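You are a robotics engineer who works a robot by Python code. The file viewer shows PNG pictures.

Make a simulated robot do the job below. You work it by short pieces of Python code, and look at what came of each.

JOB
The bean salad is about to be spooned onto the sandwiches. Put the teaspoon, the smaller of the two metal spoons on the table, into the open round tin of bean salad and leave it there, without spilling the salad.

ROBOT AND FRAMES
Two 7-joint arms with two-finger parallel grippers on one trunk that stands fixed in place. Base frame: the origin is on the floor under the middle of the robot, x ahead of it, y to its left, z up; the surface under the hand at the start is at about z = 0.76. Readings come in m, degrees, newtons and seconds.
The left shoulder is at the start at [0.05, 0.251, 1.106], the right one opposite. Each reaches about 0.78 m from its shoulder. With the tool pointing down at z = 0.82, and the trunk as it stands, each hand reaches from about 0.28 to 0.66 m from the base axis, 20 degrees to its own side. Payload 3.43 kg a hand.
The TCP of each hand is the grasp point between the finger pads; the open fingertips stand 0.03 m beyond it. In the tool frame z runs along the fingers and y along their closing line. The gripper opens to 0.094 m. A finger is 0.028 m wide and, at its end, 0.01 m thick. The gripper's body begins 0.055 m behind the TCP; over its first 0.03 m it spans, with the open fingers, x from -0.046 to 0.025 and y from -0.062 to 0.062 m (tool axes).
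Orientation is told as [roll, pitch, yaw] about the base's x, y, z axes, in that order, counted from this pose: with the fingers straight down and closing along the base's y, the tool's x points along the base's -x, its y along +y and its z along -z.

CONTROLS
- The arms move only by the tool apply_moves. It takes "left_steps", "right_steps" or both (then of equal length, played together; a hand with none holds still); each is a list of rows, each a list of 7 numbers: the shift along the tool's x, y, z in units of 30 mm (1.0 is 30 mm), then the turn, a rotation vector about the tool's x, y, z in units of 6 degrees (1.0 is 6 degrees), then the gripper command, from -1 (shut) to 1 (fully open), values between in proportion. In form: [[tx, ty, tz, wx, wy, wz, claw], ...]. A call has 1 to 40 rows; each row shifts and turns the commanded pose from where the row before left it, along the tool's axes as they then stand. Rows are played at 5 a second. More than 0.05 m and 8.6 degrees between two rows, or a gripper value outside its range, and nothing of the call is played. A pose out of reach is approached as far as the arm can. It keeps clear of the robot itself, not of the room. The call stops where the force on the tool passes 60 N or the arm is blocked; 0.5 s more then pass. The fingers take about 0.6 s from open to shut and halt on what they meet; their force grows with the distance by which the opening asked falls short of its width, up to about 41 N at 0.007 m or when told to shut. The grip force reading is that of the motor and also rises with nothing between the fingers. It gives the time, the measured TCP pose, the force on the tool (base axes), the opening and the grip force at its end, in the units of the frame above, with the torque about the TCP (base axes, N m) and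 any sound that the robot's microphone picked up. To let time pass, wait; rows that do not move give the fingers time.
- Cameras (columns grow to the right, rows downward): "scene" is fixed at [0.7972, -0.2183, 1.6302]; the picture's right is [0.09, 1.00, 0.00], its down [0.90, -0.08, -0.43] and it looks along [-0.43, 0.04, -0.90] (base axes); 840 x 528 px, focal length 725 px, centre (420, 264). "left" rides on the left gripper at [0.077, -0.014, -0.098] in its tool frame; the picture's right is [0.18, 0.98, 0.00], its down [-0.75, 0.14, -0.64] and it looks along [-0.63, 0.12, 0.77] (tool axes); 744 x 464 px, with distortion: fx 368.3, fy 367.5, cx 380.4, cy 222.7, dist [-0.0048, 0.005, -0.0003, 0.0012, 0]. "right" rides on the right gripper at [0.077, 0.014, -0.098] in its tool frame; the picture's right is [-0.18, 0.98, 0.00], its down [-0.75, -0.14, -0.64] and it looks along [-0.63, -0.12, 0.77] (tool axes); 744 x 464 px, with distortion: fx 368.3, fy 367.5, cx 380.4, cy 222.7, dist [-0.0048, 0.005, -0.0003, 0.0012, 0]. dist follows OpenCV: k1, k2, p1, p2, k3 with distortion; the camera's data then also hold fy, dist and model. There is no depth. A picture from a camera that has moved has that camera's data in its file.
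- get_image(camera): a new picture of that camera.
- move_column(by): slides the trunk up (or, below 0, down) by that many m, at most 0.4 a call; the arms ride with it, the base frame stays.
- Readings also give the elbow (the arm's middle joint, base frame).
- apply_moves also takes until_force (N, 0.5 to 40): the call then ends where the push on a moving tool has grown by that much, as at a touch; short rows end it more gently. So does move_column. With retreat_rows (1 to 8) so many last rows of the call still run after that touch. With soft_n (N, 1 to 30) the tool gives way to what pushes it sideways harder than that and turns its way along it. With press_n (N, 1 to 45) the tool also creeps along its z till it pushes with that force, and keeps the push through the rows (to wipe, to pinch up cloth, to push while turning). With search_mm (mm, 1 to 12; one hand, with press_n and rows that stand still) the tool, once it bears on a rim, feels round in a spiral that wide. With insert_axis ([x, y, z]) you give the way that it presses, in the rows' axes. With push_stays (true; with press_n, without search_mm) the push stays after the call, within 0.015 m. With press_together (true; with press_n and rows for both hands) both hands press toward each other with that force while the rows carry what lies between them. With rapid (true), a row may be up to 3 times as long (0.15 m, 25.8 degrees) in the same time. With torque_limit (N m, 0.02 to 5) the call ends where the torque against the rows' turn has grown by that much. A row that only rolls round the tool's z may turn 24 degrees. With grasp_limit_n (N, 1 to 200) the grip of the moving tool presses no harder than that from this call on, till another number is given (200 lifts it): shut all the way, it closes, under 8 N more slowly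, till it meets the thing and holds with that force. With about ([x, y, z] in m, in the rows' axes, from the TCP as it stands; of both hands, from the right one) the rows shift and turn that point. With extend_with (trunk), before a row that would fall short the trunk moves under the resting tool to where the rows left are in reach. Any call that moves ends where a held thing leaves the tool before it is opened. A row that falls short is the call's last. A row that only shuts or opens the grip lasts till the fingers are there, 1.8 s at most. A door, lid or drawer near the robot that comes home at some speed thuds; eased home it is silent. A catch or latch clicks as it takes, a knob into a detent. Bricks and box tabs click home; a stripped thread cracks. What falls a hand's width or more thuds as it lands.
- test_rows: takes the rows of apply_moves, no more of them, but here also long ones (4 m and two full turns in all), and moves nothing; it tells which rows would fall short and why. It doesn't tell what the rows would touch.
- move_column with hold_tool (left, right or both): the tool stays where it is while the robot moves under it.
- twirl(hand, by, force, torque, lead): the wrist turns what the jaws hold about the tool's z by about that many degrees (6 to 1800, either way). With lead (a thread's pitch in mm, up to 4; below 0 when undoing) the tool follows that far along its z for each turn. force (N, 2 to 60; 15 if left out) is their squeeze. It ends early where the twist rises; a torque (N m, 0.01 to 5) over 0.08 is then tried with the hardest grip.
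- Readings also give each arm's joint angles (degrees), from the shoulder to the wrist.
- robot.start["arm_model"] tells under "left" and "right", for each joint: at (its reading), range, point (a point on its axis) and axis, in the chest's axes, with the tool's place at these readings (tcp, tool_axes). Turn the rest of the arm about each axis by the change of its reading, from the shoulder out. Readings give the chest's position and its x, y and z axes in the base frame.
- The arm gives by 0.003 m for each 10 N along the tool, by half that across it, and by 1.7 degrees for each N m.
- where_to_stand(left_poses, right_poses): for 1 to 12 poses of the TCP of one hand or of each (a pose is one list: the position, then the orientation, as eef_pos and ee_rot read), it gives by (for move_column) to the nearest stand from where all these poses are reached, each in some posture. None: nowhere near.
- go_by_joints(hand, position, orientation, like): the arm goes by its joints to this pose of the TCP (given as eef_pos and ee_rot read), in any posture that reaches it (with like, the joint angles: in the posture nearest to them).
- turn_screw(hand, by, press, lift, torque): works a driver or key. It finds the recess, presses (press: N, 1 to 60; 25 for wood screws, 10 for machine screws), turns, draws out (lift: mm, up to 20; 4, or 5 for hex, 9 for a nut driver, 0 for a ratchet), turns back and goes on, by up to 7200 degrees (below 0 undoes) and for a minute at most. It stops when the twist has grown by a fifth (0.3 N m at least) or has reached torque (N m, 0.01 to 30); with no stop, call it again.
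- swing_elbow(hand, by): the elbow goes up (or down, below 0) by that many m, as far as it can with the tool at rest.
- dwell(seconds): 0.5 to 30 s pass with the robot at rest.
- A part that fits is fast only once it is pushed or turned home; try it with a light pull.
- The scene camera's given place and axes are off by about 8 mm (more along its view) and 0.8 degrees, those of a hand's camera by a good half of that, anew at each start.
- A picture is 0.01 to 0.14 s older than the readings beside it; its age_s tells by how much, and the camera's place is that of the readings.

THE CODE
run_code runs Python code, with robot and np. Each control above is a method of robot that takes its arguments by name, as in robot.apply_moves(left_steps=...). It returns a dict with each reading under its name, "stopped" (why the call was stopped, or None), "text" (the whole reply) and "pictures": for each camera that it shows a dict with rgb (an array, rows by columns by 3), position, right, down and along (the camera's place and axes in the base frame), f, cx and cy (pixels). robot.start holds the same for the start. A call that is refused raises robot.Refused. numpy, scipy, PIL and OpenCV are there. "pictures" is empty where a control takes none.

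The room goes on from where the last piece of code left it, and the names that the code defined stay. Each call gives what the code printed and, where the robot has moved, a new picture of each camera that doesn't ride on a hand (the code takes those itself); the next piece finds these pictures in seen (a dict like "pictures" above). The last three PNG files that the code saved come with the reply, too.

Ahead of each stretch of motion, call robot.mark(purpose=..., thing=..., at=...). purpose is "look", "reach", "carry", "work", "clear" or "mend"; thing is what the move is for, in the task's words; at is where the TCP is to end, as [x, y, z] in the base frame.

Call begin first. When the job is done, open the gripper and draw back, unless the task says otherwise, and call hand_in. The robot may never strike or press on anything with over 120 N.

Request:
begin()

```text
The code runs in /workdir/runs/start0.
clock: 0.0
left_eef_pos: [0.4027, 0.031, 1.0887]
left_ee_rot: [-0.1, 0.1, 0.0]
left_contact_force: [0.1, -0.7, 0.0]
left_wrist_torque: [0.02, -0.01, -0.03]
left_grip_width: 0.094
left_grasp_force: 0.1
left_joint angles: [108.6, 13.1, -80.5, 87.7, -71.9, 103.9, -101.6]
left_elbow: [0.328, 0.2982, 1.2045]
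right_eef_pos: [0.3318, -0.3268, 1.0592]
right_ee_rot: [-0.1, 0.0, 0.0]
right_contact_force: [0.0, -0.1, -0.7]
right_wrist_torque: [0.01, 0.02, 0.01]
right_grip_width: 0.0942
right_grasp_force: 0.0
right_joint angles: [-5.3, 131.4, 16.0, 120.6, 130.1, -76.4, 33.7]
right_elbow: [0.0868, -0.4697, 1.305]
trunk travel left (down, up): [-0.321, 0.11]
chest position: [-0.0015, -0.0008, 1.106]
chest axes: [[1.0, 0.0, 0.0], [0.0, 1.0, 0.0], [0.0, 0.0, 1.0]]
at 0 s; pictures: scene
```

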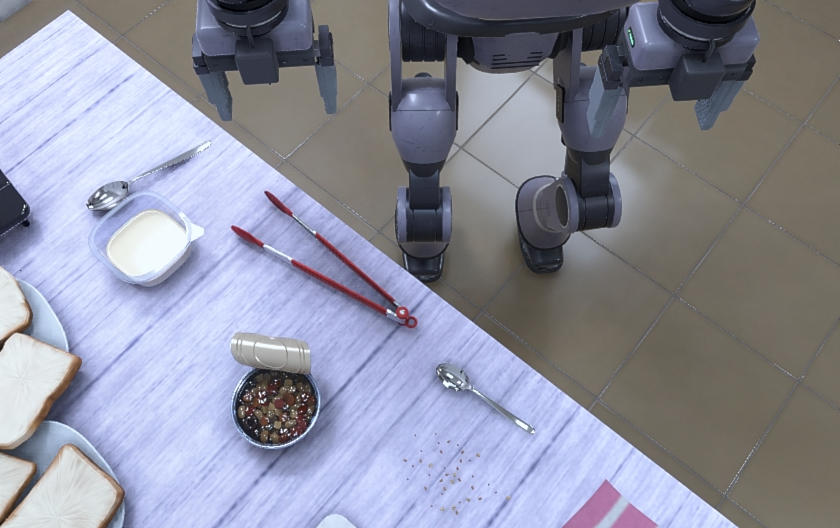

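```python
from PIL import Image
import cv2
s=robot.start
print(s.keys())
p=s['pictures']['scene']
print({k:v for k,v in p.items() if k!='rgb'})
def save(a,name,box=None,z=1):
    im=Image.fromarray(a)
    if box: im=im.crop(box)
    if z!=1: im=im.resize((int(im.width*z),int(im.height*z)),Image.LANCZOS)
    im.save(name)
save(p['rgb'],'a.png',(200,300,560,480),4)
L=robot.get_image(camera='left'); R=robot.get_image(camera='right')
print(L.keys()); 
print({k:v for k,v in L['pictures']['left'].items() if k!='rgb'})
save(L['pictures']['left']['rgb'],'l.png');save(R['pictures']['right']['rgb'],'r.png')
print(s['arm_model'])
```

```text
dict_keys(['stopped', 'text', 'clock', 'left_eef_pos', 'left_ee_rot', 'left_contact_force', 'left_wrist_torque', 'left_grip_width', 'left_grasp_force', 'left_joint angles', 'left_elbow', 'right_eef_pos', 'right_ee_rot', 'right_contact_force', 'right_wrist_torque', 'right_grip_width', 'right_grasp_force', 'right_joint angles', 'right_elbow', 'trunk travel left (down, up)', 'chest position', 'chest axes', 'pictures', 'arm_model'])
{'position': array([ 0.7972, -0.2183,  1.6302]), 'right': array([0.085 , 0.9964, 0.    ]), 'down': array([ 0.8978, -0.0766, -0.4336]), 'along': array([-0.432 ,  0.0369, -0.9011]), 'f': 725.3, 'cx': 420.0, 'cy': 264.0, 'age_s': 0.1}
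dict_keys(['stopped', 'text', 'taken', 'pictures'])
{'position': array([0.3267, 0.0178, 1.1855]), 'right': array([-0.1842,  0.9828, -0.002 ]), 'down': array([0.7521, 0.1423, 0.6435]), 'along': array([ 0.6327,  0.1171, -0.7654]), 'f': 368.3, 'cx': 380.4, 'cy': 222.7, 'fy': 367.5, 'dist': array([-0.0048,  0.005 , -0.0003,  0.0012,  0.    ]), 'model': 'radial', 'age_s': 0.076}
{'left': {'at': [108.63, 13.08, -80.5, 87.71, -71.89, 103.86, -101.56], 'range': [[-66.0, 170.0], [-23.0, 147.0], [-147.0, 147.0], [2.0, 144.0], [-164.0, 164.0], [-115.0, 115.0], [-172.0, 172.0]], 'point': [[0.05, 0.1867, 0.0], [0.05, 0.2511, 0.0], [0.1324, 0.2713, 0.0278], [0.3279, 0.2993, 0.0972], [0.3642, 0.2169, 0.1253], [0.4025, 0.0307, 0.1723], [0.4025, 0.0307, 0.1173]], 'axis': [[0.0, -1.0, 0.0], [-0.3195, 0.0, 0.9476], [-0.923, -0.2262, -0.3112], [0.3505, -0.1607, -0.9227], [-0.1955, 0.9509, -0.2399], [0.9795, 0.2014, 0.0001], [-0.0001, 0.0003, 1.0]], 'slides': [False, False, False, False, False, False, False], 'tcp': [0.4025, 0.0306, -0.0177], 'tool_axes': [[-1.0, -0.0009, -0.0001], [-0.0009, 1.0, -0.0003], [0.0001, -0.0003, -1.0]]}, 'right': {'at': [-5.33, 131.41, 16.03, 120.58, 130.12, -76.44, 33.66], 'range': [[-66.0, 170.0], [-23.0, 147.0], [-147.0, 147.0], [2.0, 144.0], [-164.0, 164.0], [-115.0, 115.0], [-172.0, 172.0]], 'point': [[0.05, -0.1867, 0.0], [0.05, -0.2511, 0.0], [0.0555, -0.3181, 0.0588], [0.0878, -0.4707, 0.1983], [0.1734, -0.4321, 0.1893], [0.3319, -0.3266, 0.1434], [0.3319, -0.3266, 0.0884]], 'axis': [[0.0, -1.0, 0.0], [-0.9957, 0.0, 0.0929], [0.0614, -0.75, 0.6585], [-0.208, 0.6357, 0.7434], [0.8092, 0.5387, -0.2343], [0.5542, -0.8324, 0.0001], [0.0002, 0.0, -1.0]], 'slides': [False, False, False, False, False, False, False], 'tcp': [0.3319, -0.3266, -0.0466], 'tool_axes':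 [[-1.0, 0.0001, -0.0002], [0.0001, 1.0, 0.0], [0.0002, 0.0, -1.0]]}}
at 0 s; pictures: a.png, l.png, r.png
```

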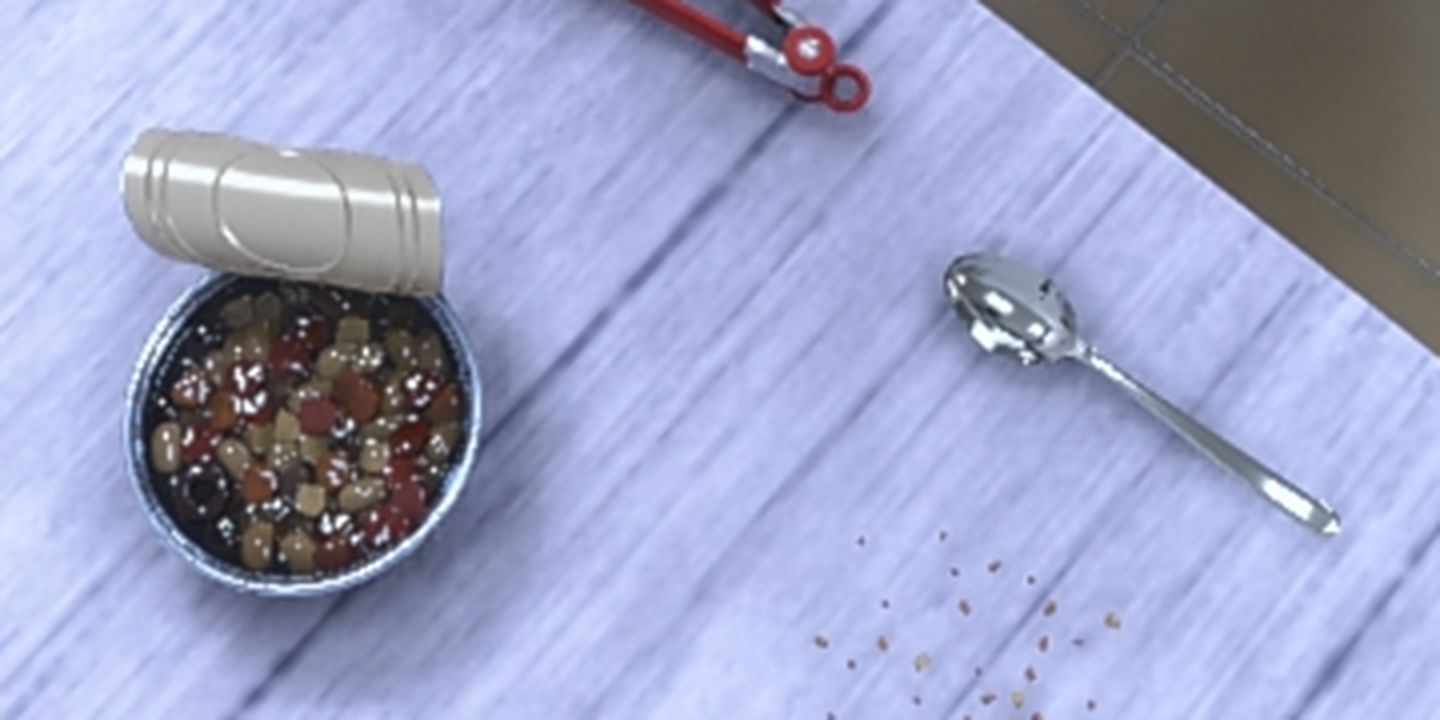

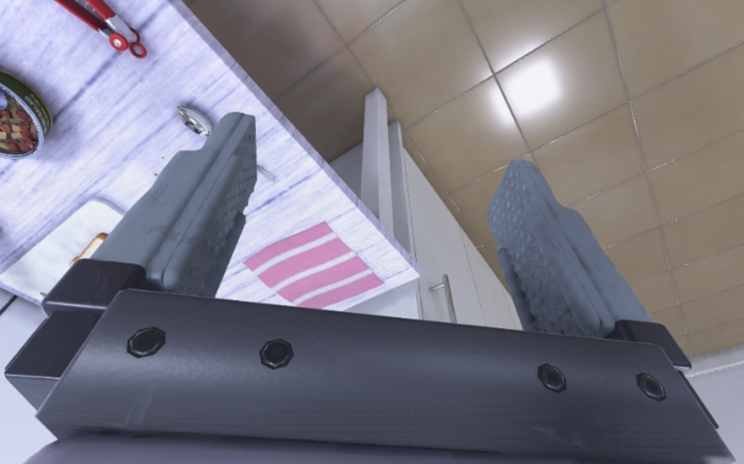

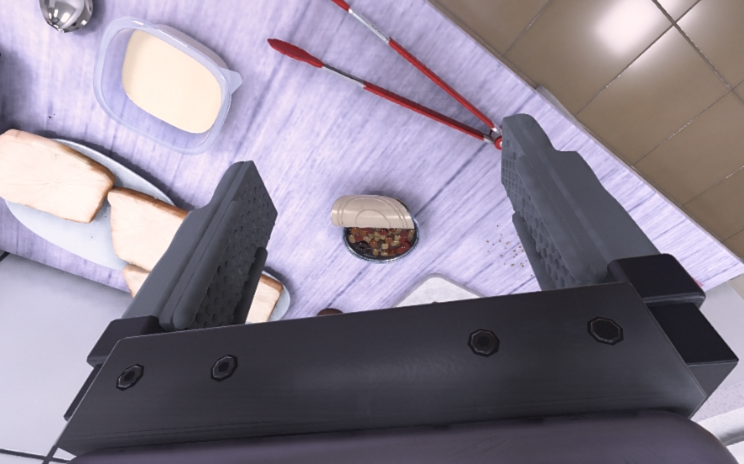

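```python
PS=p; PL=L['pictures']['left']; PR=R['pictures']['right']
def ray(P,u,v):
    if 'dist' in P:
        K=np.array([[P['f'],0,P['cx']],[0,P['fy'],P['cy']],[0,0,1]])
        x,y=cv2.undistortPoints(np.array([[[u,v]]],float),K,np.array(P['dist']))[0,0]
    else: x,y=(u-P['cx'])/P['f'],(v-P['cy'])/P['f']
    d=P['along']+x*P['right']+y*P['down']
    return np.array(P['position']),d/np.linalg.norm(d)
def onz(P,u,v,z):
    o,d=ray(P,u,v); return o+d*(z-o[2])/d[2]
def proj(P,X):
    X=np.array(X)-P['position']; z=X@P['along']; x=X@P['right']/z; y=X@P['down']/z
    if 'dist' in P:
        k1,k2,p1,p2,k3=P['dist']; r2=x*x+y*y; f=1+k1*r2+k2*r2*r2
        x,y=x*f+2*p1*x*y+p2*(r2+2*x*x), y*f+p1*(r2+2*y*y)+2*p2*x*y
        return np.stack([P['cx']+P['f']*x,P['cy']+P['fy']*y],-1)
    return np.stack([P['cx']+P['f']*x,P['cy']+P['f']*y],-1)
def tri(*obs):
    A=np.zeros((3,3));b=np.zeros(3);rs=[]
    for P,u,v in obs:
        o,d=ray(P,u,v);M=np.eye(3)-np.outer(d,d);A+=M;b+=M@o;rs.append((o,M))
    X=np.linalg.solve(A,b)
    return X,[np.linalg.norm(M@(X-o)) for o,M in rs]
np.set_printoptions(precision=4,suppress=True)
for n,uv in dict(tip=(436.5,367),end=(534,431.5),neck=(470,387),bt=(87,206),be=(211,143),tin=(276,407)).items():
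    print(n,onz(PS,*uv,0.765))
print('tong ring',tri((PS,411.5,322),(PL,138.5,50.5)))
print('tong pivot',tri((PS,402.5,312),(PL,119,41.5),(PR,495,133)))
print('tong tip',tri((PS,232,227),(PR,268,40)))
print('spoon tip',tri((PS,436.5,367),(PL,177.5,108)))
print('spoon end',tri((PS,534,431.5),(PL,274,179)))
save(PL['rgb'],'l.png',(0,0,300,220),4);save(PR['rgb'],'r.png',(310,170,450,280),8);save(PS['rgb'],'a.png',(215,320,345,460),8)
```

```text
tip [ 0.5253 -0.1745  0.765 ]
end [ 0.6146 -0.0664  0.765 ]
neck [ 0.5541 -0.1361  0.765 ]
bt [ 0.2551 -0.6322  0.765 ]
be [ 0.1643 -0.4662  0.765 ]
tin [ 0.5588 -0.3727  0.765 ]
tong ring (array([ 0.4742, -0.2014,  0.7938]), [np.float64(0.00027897566090976137), np.float64(0.0002789756609096202)])
tong pivot (array([ 0.4619, -0.2176,  0.7917]), [np.float64(0.006706688990247682), np.float64(0.007183175022292046), np.float64(0.008018975658869179)])
tong tip (array([ 0.3223, -0.4263,  0.7958]), [np.float64(0.001571064107762039), np.float64(0.0015710641077618672)])
spoon tip (array([ 0.5324, -0.1758,  0.7879]), [np.float64(0.00015034136614605007), np.float64(0.00015034136614598264)])
spoon end (array([ 0.6166, -0.0701,  0.7775]), [np.float64(0.0016049179365995262), np.float64(0.0016049179365994293)])
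at 0 s; pictures: l.png, r.png, a.png
```

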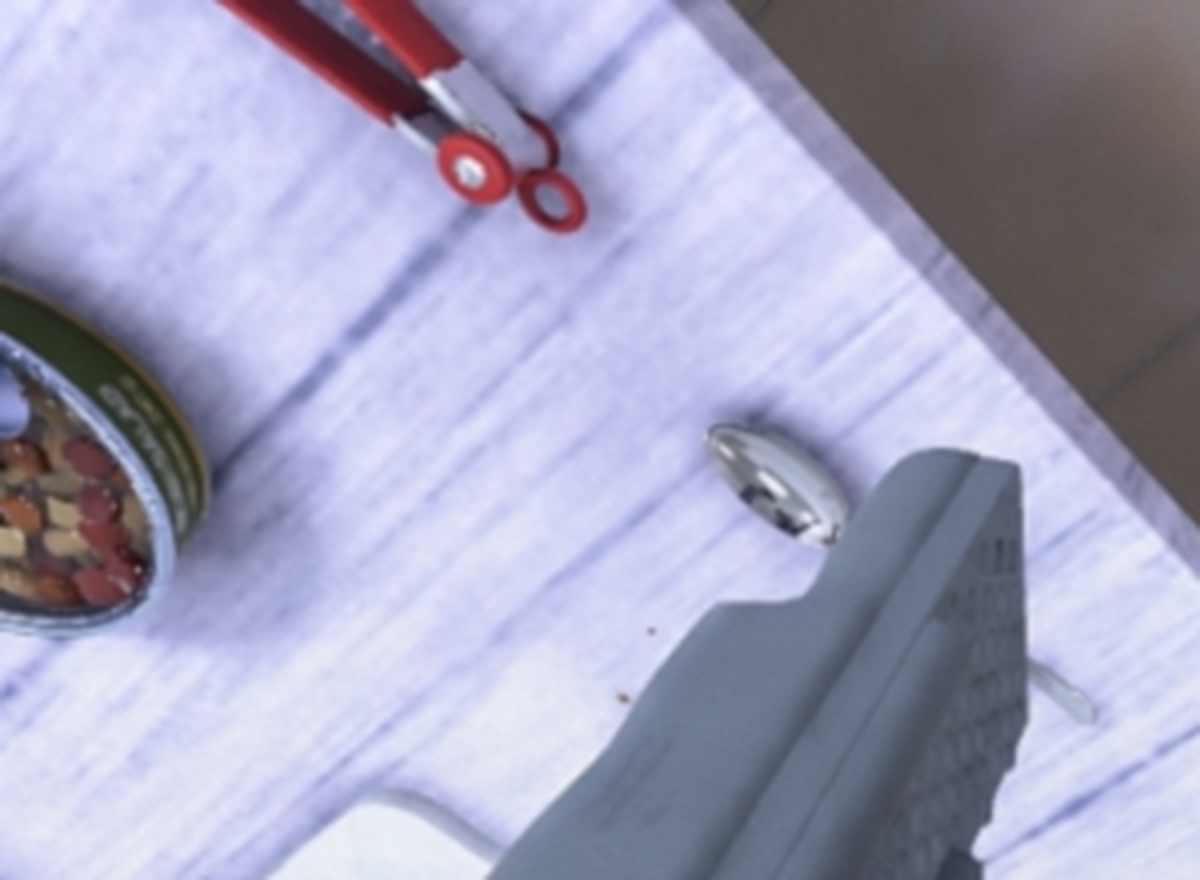

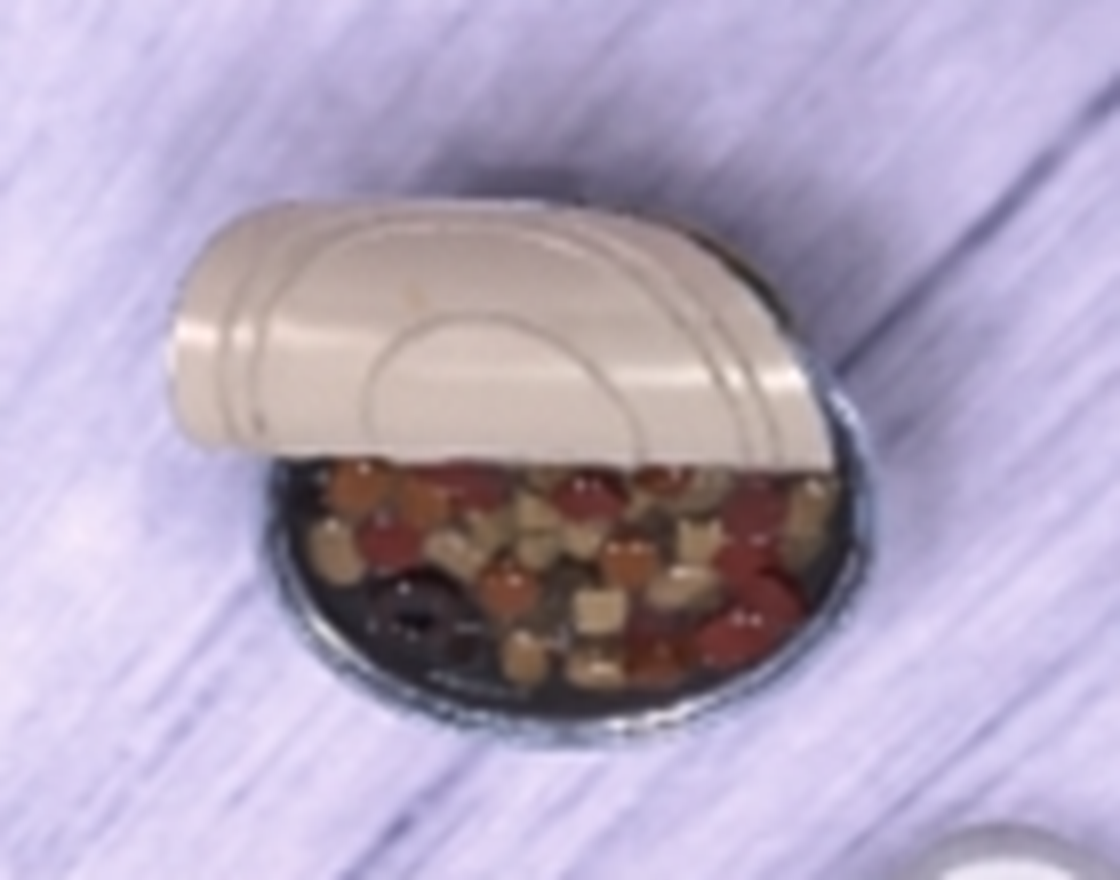

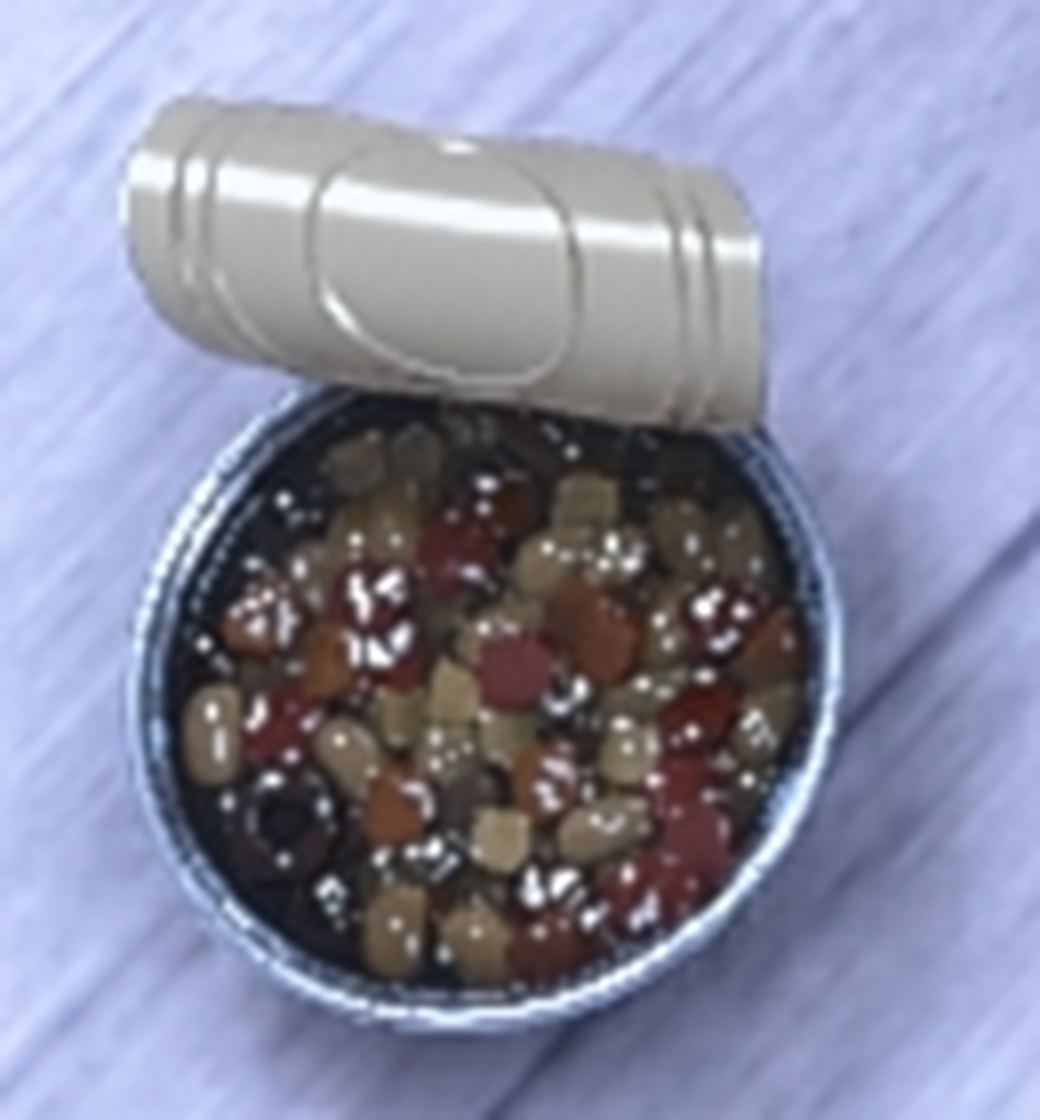

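```python
from scipy.optimize import least_squares
rimS=np.array([(128,720),(160,570),(250,430),(845,650),(800,480),(800,830),(650,975),(460,1035),(300,990),(180,870)])/8+[215,320]-0.5
rimR=np.array([(262,500),(290,620),(400,715),(570,750),(740,705),(850,600),(880,510),(850,400)])/8+[310,170]-0.5
rimL=np.array([(0,333),(80,388),(150,480),(178,560),(140,615),(60,638),(0,632)])/4-0.5
def fitc(sets,z=None):
    def f(q):
        zz=q[3] if z is None else z
        return np.concatenate([[np.linalg.norm(onz(P,u,v,zz)[:2]-q[:2])-q[2] for u,v in pts] for P,pts in sets])
    r=least_squares(f,[0.57,-0.365,0.05,0.8]); return r.x,np.abs(r.fun).max()
print(fitc([(PS,rimS),(PR,rimR),(PL,rimL)]))
print(fitc([(PS,rimS),(PR,rimR)]));print(fitc([(PL,rimL),(PR,rimR)]));print(fitc([(PL,rimL),(PS,rimS)]))
for z in (0.79,0.8,0.81,0.82):
    print(z,fitc([(PS,rimS)],z)[0],fitc([(PR,rimR)],z)[0],fitc([(PL,rimL)],z)[0])
def ortho(P,z,x0,x1,y0,y1,res):
    xs=np.arange(x0,x1,res);ys=np.arange(y0,y1,res)
    X,Y=np.meshgrid(xs,ys,indexing='ij');W=np.stack([X,Y,np.full_like(X,z)],-1)
    uv=proj(P,W).astype(np.float32)
    return cv2.remap(P['rgb'],uv[...,0],uv[...,1],cv2.INTER_CUBIC)
for n,P in (('a',PS),('l',PL),('r',PR)):
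    save(ortho(P,0.77,0.25,0.8,-0.65,0.15,0.0007),n+'.png')
```

```text
(array([ 0.5674, -0.3674,  0.0504,  0.8089]), np.float64(0.006728464708936482))
(array([ 0.5659, -0.3678,  0.0508,  0.8057]), np.float64(0.003472252235865732))
(array([ 0.5717, -0.3708,  0.0502,  0.8042]), np.float64(0.006567982485685485))
(array([ 0.5672, -0.3644,  0.0513,  0.8135]), np.float64(0.0019938549801476815))
0.79 [ 0.5608 -0.3686  0.0526  0.8   ] [ 0.5807 -0.3726  0.0523  0.8   ] [ 0.5812 -0.3911  0.0565  0.8   ]
0.8 [ 0.5636 -0.3668  0.0519  0.8   ] [ 0.5719 -0.3709  0.0508  0.8   ] [ 0.5747 -0.3807  0.0551  0.8   ]
0.81 [ 0.5665 -0.365   0.0513  0.8   ] [ 0.563  -0.3693  0.0494  0.8   ] [ 0.5683 -0.3704  0.0537  0.8   ]
0.82 [ 0.5693 -0.3632  0.0507  0.8   ] [ 0.5542 -0.3676  0.048   0.8   ] [ 0.5619 -0.36    0.0522  0.8   ]
at 0 s; pictures: a.png, l.png, r.png
```

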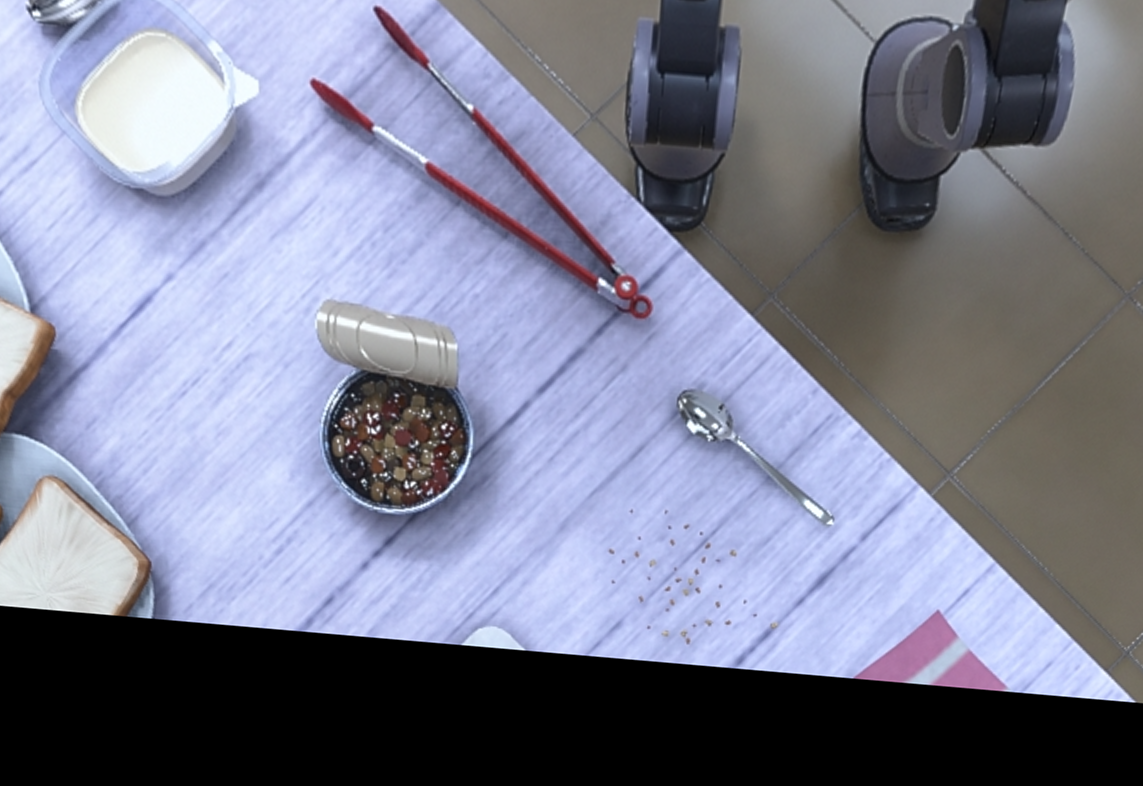

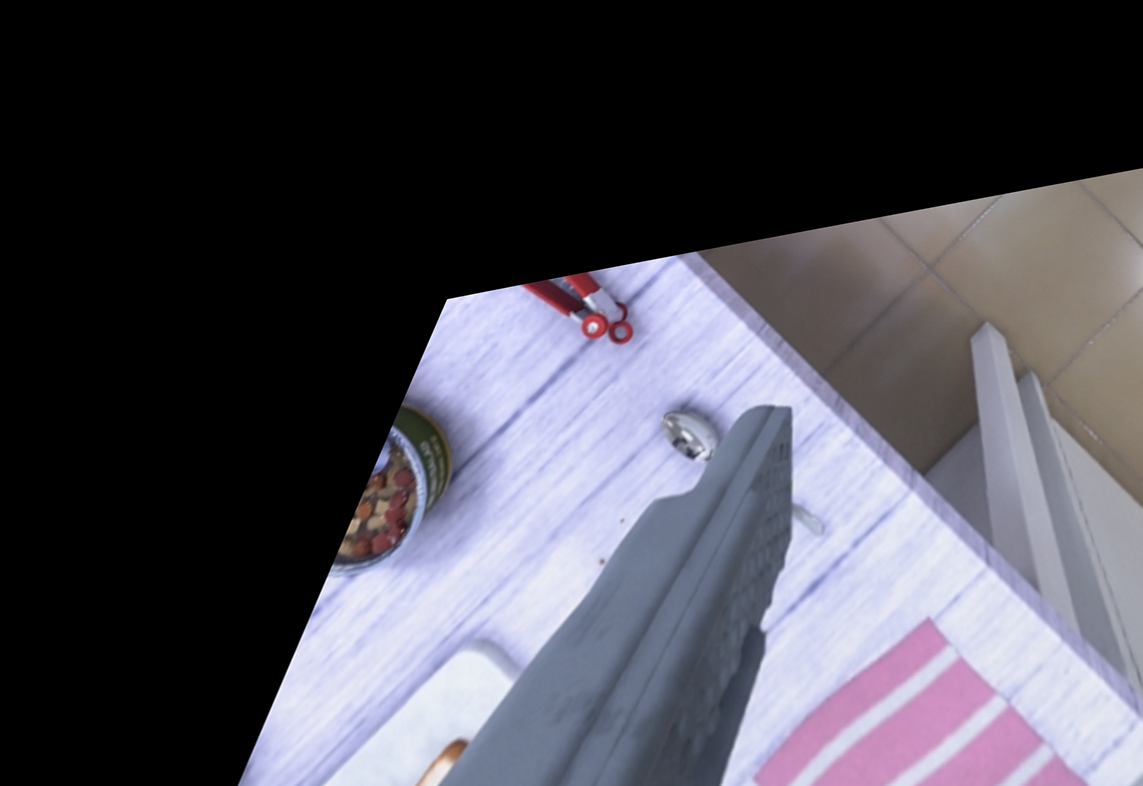

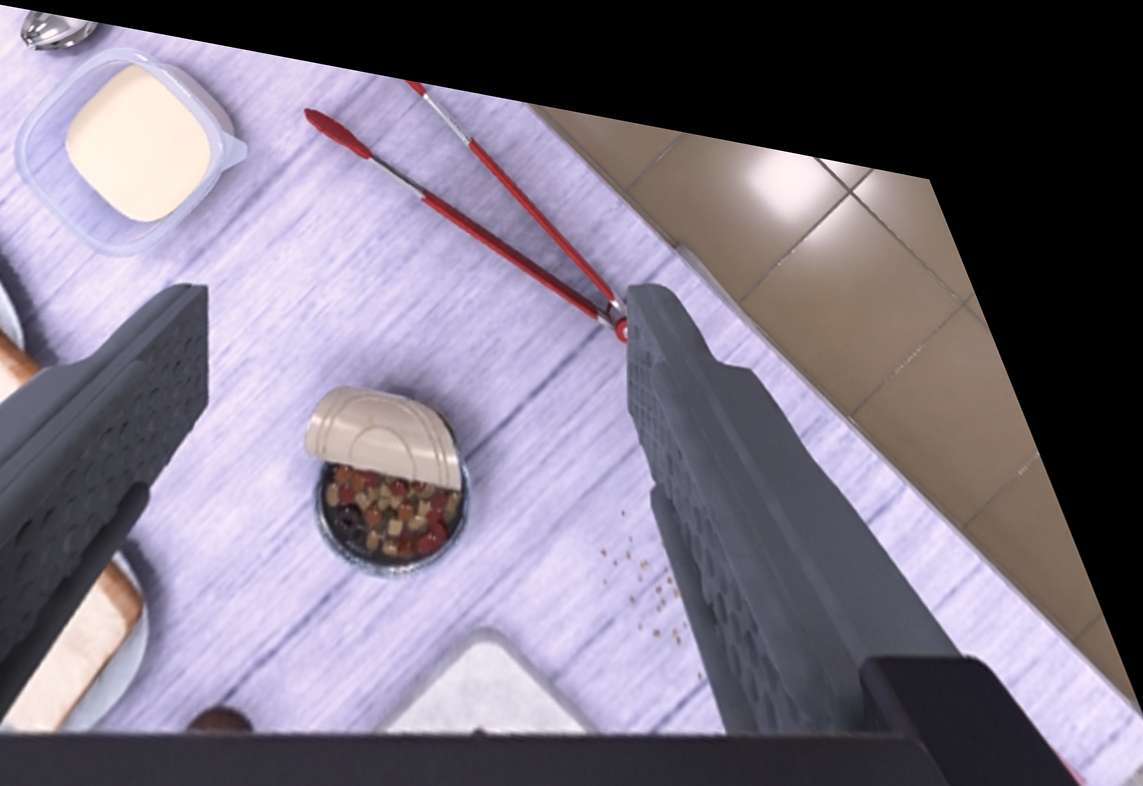

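```python
zs=lambda u,v:(PS,u/8+215-.5,v/8+320-.5); zr=lambda u,v:(PR,u/8+310-.5,v/8+170-.5)
for n,a,b in [('cube',(500,838),(598,610)),('olive',(280,818),(415,612)),('bean',(213,732),(338,548)),('bean2',(603,828),(682,587)),('orange',(398,805),(508,587)),('b3',(395,930),(525,655)),('red',(517,668),(588,492)),('lidL',(125,200),(180,420)),('lidR',(765,290),(835,470)),('circ',(440,140),(480,313))]:
    print(n,tri(zs(*a),zr(*b)))
from scipy.spatial.transform import Rotation as Rot, Slerp
R0=np.diag([-1.,1,-1])
def Rof(rpy): return Rot.from_euler('xyz',rpy,degrees=True).as_matrix()@R0
def rpyof(Rm): return Rot.from_matrix(Rm@R0.T).as_euler('xyz',degrees=True)
print(Rof([0,-25,75]))
print(robot.where_to_stand(right_poses=[[0.598,-0.092,0.797,0,0,50.6],[0.598,-0.092,0.87,0,0,50.6],[0.585,-0.31,0.85,0,-25,75]])['text'])
def row(p0,Ra,p1,Rb,g):
    return list(Ra.T@(np.array(p1)-p0)/0.03)+list(np.degrees(Rot.from_matrix(Ra.T@Rb).as_rotvec())/6)+[g]
p0=np.array(s['right_eef_pos']);Ra=Rof(s['right_ee_rot'])
pa=np.array([0.598,-0.092,0.87]);pb=np.array([0.598,-0.092,0.797]);Rg=Rof([0,0,50.6])
print(robot.test_rows(right_steps=[row(p0,Ra,pa,Rg,0),row(pa,Rg,pb,Rg,0)])['text'])
```

```text
cube (array([ 0.5889, -0.367 ,  0.8013]), [np.float64(0.0019756900724908584), np.float64(0.001975690072490874)])
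olive (array([ 0.5834, -0.3977,  0.8018]), [np.float64(0.0012498402314644462), np.float64(0.0012498402314644473)])
bean (array([ 0.5694, -0.4079,  0.7992]), [np.float64(0.0010025094412053326), np.float64(0.0010025094412053)])
bean2 (array([ 0.5883, -0.3527,  0.7992]), [np.float64(0.002016954889909252), np.float64(0.002016954889909197)])
orange (array([ 0.5825, -0.3815,  0.7997]), [np.float64(0.0015212314380501368), np.float64(0.0015212314380503203)])
b3 (array([ 0.6001, -0.3821,  0.7981]), [np.float64(0.0015159789598558678), np.float64(0.001515978959855825)])
red (array([ 0.564 , -0.3645,  0.8001]), [np.float64(0.0016689221751473653), np.float64(0.0016689221751472123)])
lidL (array([ 0.5031, -0.4119,  0.8434]), [np.float64(0.0009280987101848519), np.float64(0.0009280987101849772)])
lidR (array([ 0.5258, -0.3221,  0.8468]), [np.float64(0.002436797604893849), np.float64(0.0024367976048939827)])
circ (array([ 0.4961, -0.3681,  0.8385]), [np.float64(0.0009509496041015656), np.float64(0.0009509496041015229)])
[[-0.2346 -0.9659  0.1094]
 [-0.8754  0.2588  0.4082]
 [-0.4226  0.     -0.9063]]
by: None
right hand would fall short: row 1, 2 (row 1: joint 1, 2 at its end (1 is at the shoulder); short by 0.175 m and 22.0 degrees; another posture of the arm reaches the last pose; with extend_with the robot looks for a place from which the rows are in reach)
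at 0 s; pictures: scene
```

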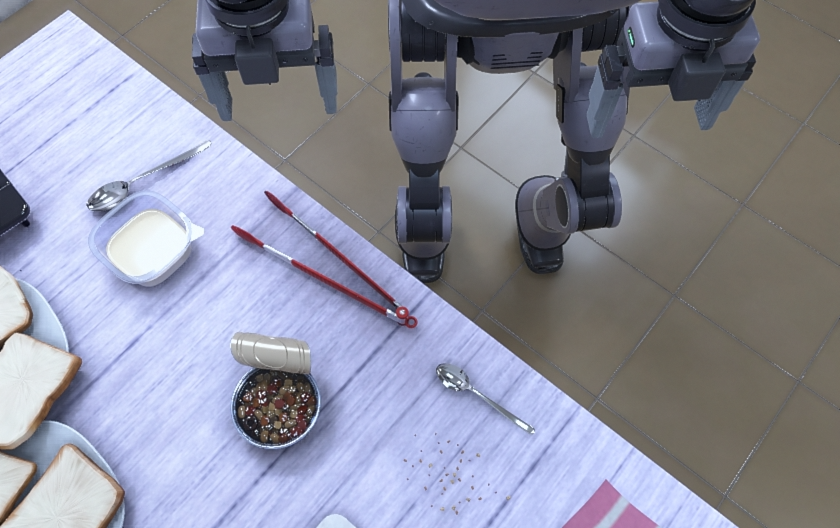

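```python
AM=s['arm_model'];chest=np.array(s['chest position'])
def fk(hand,q,ch=None,full=False):
    m=AM[hand];T=np.eye(4);pts=[]
    for i in range(7):
        a=np.array(m['axis'][i]);a/=np.linalg.norm(a);pt=np.array(m['point'][i])
        pts.append(T[:3,:3]@pt+T[:3,3])
        Rm=Rot.from_rotvec(a*np.radians(q[i]-m['at'][i])).as_matrix()
        Ti=np.eye(4);Ti[:3,:3]=Rm;Ti[:3,3]=pt-Rm@pt;T=T@Ti
    c=chest if ch is None else ch
    P=T[:3,:3]@m['tcp']+T[:3,3]+c;Rr=T[:3,:3]@np.array(m['tool_axes']).T
    return (P,Rr,np.array(pts)+c) if full else (P,Rr)
def ik(hand,P,Rm,q0,ch=None,w=1e-5):
    rg=np.array(AM[hand]['range'])
    def f(q):
        a,b=fk(hand,q,ch);return np.r_[a-P,0.2*Rot.from_matrix(b@Rm.T).as_rotvec(),w*(q-q0)]
    r=least_squares(f,np.clip(q0,rg[:,0]+1,rg[:,1]-1),bounds=(rg[:,0],rg[:,1]))
    return r.x,np.linalg.norm(r.fun[:6])
pt=np.array(AM['right']['point']);print(np.linalg.norm(pt[3]-pt[1]),np.linalg.norm(pt[5]-pt[3]))
q0=np.array(s['right_joint angles'])
for pose in [[0.598,-0.092,0.797,0,0,50.6],[0.598,-0.092,0.83,0,0,50.6],[0.598,-0.092,0.87,0,0,50.6],[0.585,-0.31,0.85,0,-25,75],[0.598,-0.092,0.797,0,0,-129.4]]:
    q,e=ik('right',np.array(pose[:3]),Rof(pose[3:]),q0)
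    print(pose,robot.where_to_stand(right_poses=[pose])['text'],q.round(0),round(e,4),fk('right',q,full=True)[2][3])
for pose in [[0.598,-0.092,0.797,0,0,50.6],[0.598,-0.092,0.797,0,0,-129.4],[0.57,-0.29,0.85,0,0,-90]]:
    print(pose,robot.where_to_stand(left_poses=[pose])['text'])
```

```text
0.2982882666146961 0.2887276051921603
[0.598, -0.092, 0.797, 0, 0, 50.6] by: None [-66. 147.  44.  97. 107. -35.   1.] 0.1606 [ 0.2892 -0.4025  1.1973]
[0.598, -0.092, 0.83, 0, 0, 50.6] by: None [-66. 147.  47.  95. 107. -39.   0.] 0.1465 [ 0.2893 -0.4017  1.1984]
[0.598, -0.092, 0.87, 0, 0, 50.6] by: None [-66. 147.  52.  93. 108. -45.  -0.] 0.1322 [ 0.2893 -0.4008  1.1997]
[0.585, -0.31, 0.85, 0, -25, 75] by: -0.1 [-66. 147.  24.  70. 164. -43. -84.] 0.0298 [ 0.288  -0.4072  1.1927]
[0.598, -0.092, 0.797, 0, 0, -129.4] by: None [-66. 147.  43.  95. 114. -34. 172.] 0.1613 [ 0.2892 -0.4027  1.1971]
[0.598, -0.092, 0.797, 0, 0, 50.6] by: None
[0.598, -0.092, 0.797, 0, 0, -129.4] by: None
[0.57, -0.29, 0.85, 0, 0, -90] by: None
at 0 s; pictures: scene
```

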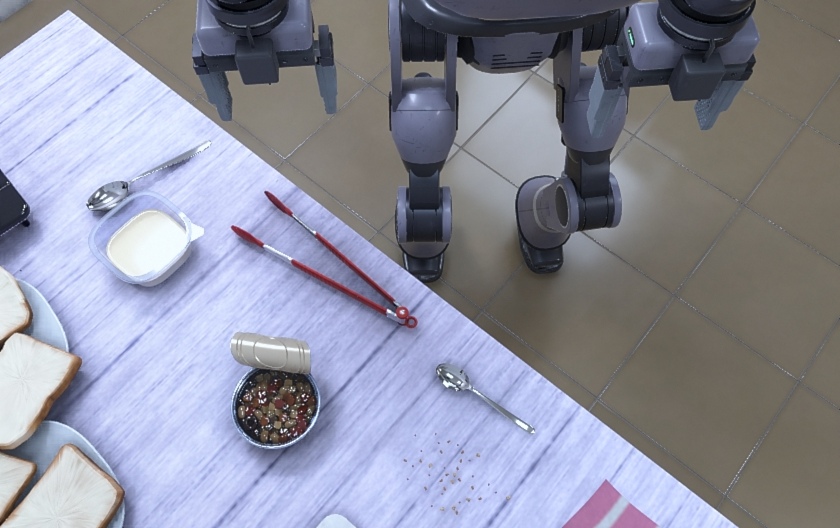

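```python
rng=np.random.default_rng(0);rg=np.array(AM['right']['range'])
def allik(pose,ch=None,n=14):
    out=[]
    for k in range(n):
        q,e=ik('right',np.array(pose[:3]),Rof(pose[3:]),rng.uniform(rg[:,0],rg[:,1]),ch,w=1e-6)
        out.append((round(e,4),q.round(0)))
    return sorted(out,key=lambda a:a[0])
for e,q in allik([0.598,-0.092,0.797,0,0,50.6]): print(e,q)
hd=np.array([np.cos(np.radians(50.6)),np.sin(np.radians(50.6)),0])
for g in ([0.598,-0.092,0.767],[0.592,-0.10,0.767],[0.585,-0.108,0.767]):
  for pit in (0,-5,-10,-15):
    Rm=Rof([0,pit,50.6]);P=np.array(g)-Rm[:,2]*0.03
    w=P-Rm[:,2]*0.19
    print(g,pit,round(np.linalg.norm(w-[0.0485,-0.252,1.106]),3),robot.where_to_stand(right_poses=[list(P)+[0,pit,50.6]])['text'],robot.where_to_stand(right_poses=[list(P+[0,0,.04])+[0,pit,50.6]])['text'])
```

```text
0.0 [  86.  -11. -147.   18.  -36.   71.  151.]
0.0 [  86.  -21.  147.   18. -146.  -70.  -40.]
0.0 [  84.  -23.  129.   18. -128.  -72.  -42.]
0.0 [  69.  -13.  -22.   18. -164.   87.  148.]
0.0 [ 69. -12. -27.  18.  21. -87. -31.]
0.0 [ 72.  -9. -49.  18.  43. -85. -28.]
0.0 [ 70. -11. -30.  18.  24. -87. -30.]
0.0489 [  86.    8. -111.   57.  -90.   66. -172.]
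0.0489 [  86.    8. -111.   57.  -90.   66. -172.]
0.0489 [  86.    8. -111.   57.  -90.   66. -172.]
0.1613 [-66. 147.  43.  95. -66.  34. 172.]
0.1613 [-66. 147.  43.  95. -66.  34. 172.]
0.3034 [ 170.  147.  147.  123.  164.   49. -172.]
0.3061 [170. 147. 147. 125. 164.  53. 172.]
[0.598, -0.092, 0.767] 0 0.585 by: None by: None
[0.598, -0.092, 0.767] -5 0.569 by: -0.1 by: -0.1
[0.598, -0.092, 0.767] -10 0.555 by: -0.1 by: -0.1
[0.598, -0.092, 0.767] -15 0.541 by: -0.1 by: -0.1
[0.592, -0.1, 0.767] 0 0.577 by: None by: None
[0.592, -0.1, 0.767] -5 0.562 by: -0.1 by: -0.1
[0.592, -0.1, 0.767] -10 0.547 by: -0.1 by: -0.1
[0.592, -0.1, 0.767] -15 0.534 by: -0.1 by: -0.1
[0.585, -0.108, 0.767] 0 0.568 by: -0.1 by: -0.1
[0.585, -0.108, 0.767] -5 0.553 by: -0.1 by: -0.1
[0.585, -0.108, 0.767] -10 0.539 by: -0.1 by: -0.1
[0.585, -0.108, 0.767] -15 0.526 by: -0.1 by: -0.1
at 0 s; pictures: scene
```

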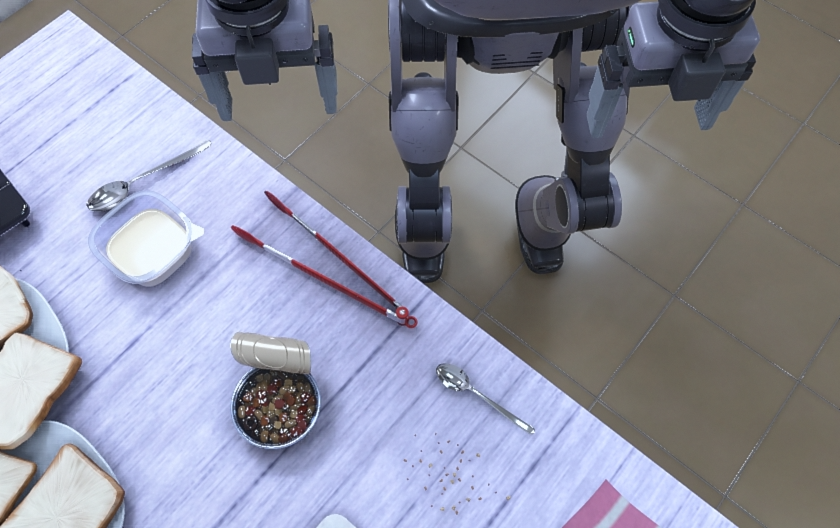

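```python
W1=np.array([0.53,-0.174,0.915]);O1=[0,-4,50.6]
for like in ([70,0,-40,50,40,-80,-25],[85,10,-70,55,70,-80,-25],[60,0,-25,55,25,-100,-25]):
    q1,e=ik('right',W1,Rof(O1),np.array(like,float));print(q1.round(0),e,fk('right',q1,full=True)[2][3])
    for t in np.linspace(0,1,9):
        P,Rr=fk('right',q0+(q1-q0)*t);print('  ',P,rpyof(Rr).round(0))
    q=q1
    for pose in ([0.596,-0.094,0.797,0,-4,50.6],[0.59,-0.15,0.88,0,-10,55],[0.58,-0.31,0.89,0,-29,75],[0.58,-0.31,0.845,0,-29,75]):
        q,e=ik('right',np.array(pose[:3]),Rof(pose[3:]),q);print('   ->',q.round(0),round(e,4))
```

```text
[  60.   17.  -39.   79.   50. -115.  -13.] 2.098387882298016e-06 [ 0.3064 -0.3282  0.9769]
   [ 0.3304 -0.3274  1.0594] [ 0. -0. -0.]
   [ 0.3482 -0.3896  1.0605] [ 4. -6. -2.]
   [ 0.3619 -0.4369  1.0367] [  8. -10.  -2.]
   [ 0.3804 -0.4585  0.9948] [ 11. -11.  -1.]
   [ 0.4082 -0.4486  0.9474] [ 13. -11.   4.]
   [ 0.4436 -0.408   0.9082] [ 14. -10.  12.]
   [ 0.4806 -0.3427  0.8874] [12. -9. 23.]
   [ 0.5117 -0.2617  0.8898] [ 8. -7. 36.]
   [ 0.53  -0.174  0.915] [ 0. -4. 51.]
   -> [ 66.  -3. -46.  34.  42. -87. -24.] 0.0
   -> [ 64.  11. -41.  59.  48. -99. -26.] 0.0
   -> [ 57.  31. -24.  58.  67. -98. -66.] 0.0
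   -> [ 54.  30. -25.  55.  66. -93. -70.] 0.0
[ 78.  29. -72.  79.  78. -96.  -3.] 1.935549372844351e-06 [ 0.3139 -0.3793  1.058 ]
   [ 0.3304 -0.3274  1.0594] [ 0. -0. -0.]
   [ 0.3444 -0.3877  1.0579] [ 7. -5. -5.]
   [ 0.3559 -0.428   1.0311] [14. -8. -8.]
   [ 0.3749 -0.4388  0.9886] [20. -8. -7.]
   [ 0.4043 -0.4178  0.9443] [23. -8. -1.]
   [ 0.44   -0.37    0.9107] [24. -8.  8.]
   [ 0.4753 -0.3059  0.8943] [20. -9. 21.]
   [ 0.5055 -0.2373  0.8962] [12. -8. 36.]
   [ 0.53  -0.174  0.915] [ 0. -4. 51.]
   -> [ 74.   1. -77.  34.  72. -80. -19.] 0.0
   -> [ 77.  20. -72.  59.  76. -85. -18.] 0.0
   -> [ 69.  41. -58.  58.  93. -83. -64.] 0.0
   -> [ 65.  40. -58.  55.  93. -79. -67.] 0.0
[  60.   17.  -39.   79.   50. -115.  -13.] 2.90284553518909e-06 [ 0.3064 -0.3282  0.9769]
   [ 0.3304 -0.3274  1.0594] [ 0. -0. -0.]
   [ 0.3482 -0.3896  1.0605] [ 4. -6. -2.]
   [ 0.3619 -0.4369  1.0367] [  8. -10.  -2.]
   [ 0.3804 -0.4585  0.9948] [ 11. -11.  -1.]
   [ 0.4082 -0.4486  0.9474] [ 13. -11.   4.]
   [ 0.4436 -0.408   0.9082] [ 14. -10.  12.]
   [ 0.4806 -0.3427  0.8874] [12. -9. 23.]
   [ 0.5117 -0.2616  0.8898] [ 8. -7. 36.]
   [ 0.53  -0.174  0.915] [-0. -4. 51.]
   -> [ 66.  -3. -46.  34.  42. -87. -24.] 0.0
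   -> [ 64.  11. -41.  59.  48. -99. -26.] 0.0
   -> [ 57.  31. -24.  58.  67. -98. -66.] 0.0
   -> [ 54.  30. -25.  55.  66. -93. -70.] 0.0
at 0 s; pictures: none, as the robot has not moved
```

```python
W1=np.array([0.535,-0.168,0.96])
q1,e=ik('right',W1,Rof(O1),np.array([88,15,-80,65,80,-90,-15.]));print(q1.round(0),e,fk('right',q1,full=True)[2][3])
for t in np.linspace(0,1,11):
    P,Rr,J=fk('right',q0+(q1-q0)*t,full=True);print('  ',P,rpyof(Rr).round(0),min((P+Rr@[0,y,0.03])[2] for y in(-.057,.057)).round(3),J[3])
```

```text
[ 88.  28. -78.  76.  86. -96.  -3.] 1.0654873606469806e-06 [ 0.3205 -0.3741  1.0994]
   [ 0.3304 -0.3274  1.0594] [ 0. -0. -0.] 1.029 [ 0.0862 -0.4715  1.3043]
   [ 0.3417 -0.3769  1.0631] [ 6. -5. -5.] 1.027 [ 0.0575 -0.5057  1.2625]
   [ 0.3502 -0.4143  1.0493] [13. -7. -8.] 1.008 [ 0.0439 -0.5306  1.2121]
   [ 0.3626 -0.4334  1.0223] [19. -8. -9.] 0.976 [ 0.0476 -0.5454  1.1591]
   [ 0.3825 -0.4312  0.9894] [24. -8. -7.] 0.939 [ 0.0681 -0.5495  1.1097]
   [ 0.4093 -0.4083  0.9589] [27. -8. -2.] 0.907 [ 0.1032 -0.5429  1.0695]
   [ 0.4396 -0.3685  0.9366] [28. -9.  6.] 0.884 [ 0.1486 -0.5258  1.0433]
   [ 0.4693 -0.318   0.9257] [ 26. -10.  16.] 0.875 [ 0.1989 -0.4991  1.0335]
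   [ 0.4953 -0.2638  0.9265] [ 20. -10.  28.] 0.879 [ 0.248  -0.4639  1.0409]
   [ 0.5169 -0.2124  0.938 ] [11. -8. 40.] 0.898 [ 0.2901 -0.4217  1.064 ]
   [ 0.535 -0.168  0.96 ] [ 0. -4. 51.] 0.93 [ 0.3205 -0.3741  1.0994]
at 0 s; pictures: none, as the robot has not moved
```

```python
W1=np.array([0.535,-0.168,0.985])
q1,e=ik('right',W1,Rof(O1),np.array([90,25,-76,72,84,-98,-5.]));print(q1)
robot.mark(purpose='reach',thing='teaspoon',at=[0.596,-0.094,0.797])
r=robot.go_by_joints(hand='right',position=W1.tolist(),orientation=O1,like=q1.tolist())
print(r['text'])
PR1=robot.get_image(camera='right')['pictures']['right'];r1=r
PL1=robot.get_image(camera='left')['pictures']['left']
save(PR1['rgb'],'r.png',z=2);save(PL1['rgb'],'l.png')
```

```text
[ 89.3956  27.2289 -75.4724  75.1675  85.9774 -99.6291  -3.1924]
clock: 4.0
left_eef_pos: [0.4026, 0.031, 1.0887]
left_ee_rot: [-0.1, 0.1, -0.1]
left_contact_force: [-0.5, -0.3, 0.2]
left_wrist_torque: [0.0, 0.03, -0.04]
left_grip_width: 0.094
left_grasp_force: 0.0
left_joint angles: [108.7, 13.1, -80.5, 87.7, -71.9, 103.9, -101.6]
left_elbow: [0.328, 0.2982, 1.2045]
right_eef_pos: [0.5352, -0.1668, 0.9846]
right_ee_rot: [0.1, -3.7, 50.7]
right_contact_force: [0.2, -0.7, 0.5]
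right_wrist_torque: [-0.01, 0.05, -0.02]
right_grip_width: 0.0942
right_grasp_force: 0.1
right_joint angles: [88.9, 27.2, -74.6, 75.5, 85.4, -100.5, -3.1]
right_elbow: [0.3235, -0.3689, 1.1071]
trunk travel left (down, up): [-0.321, 0.11]
chest position: [-0.0015, -0.0007, 1.1059]
chest axes: [[1.0, 0.0, 0.0], [0.0, 1.0, -0.0001], [0.0, 0.0001, 1.0]]
at 4 s; pictures: scene, r.png, l.png
```

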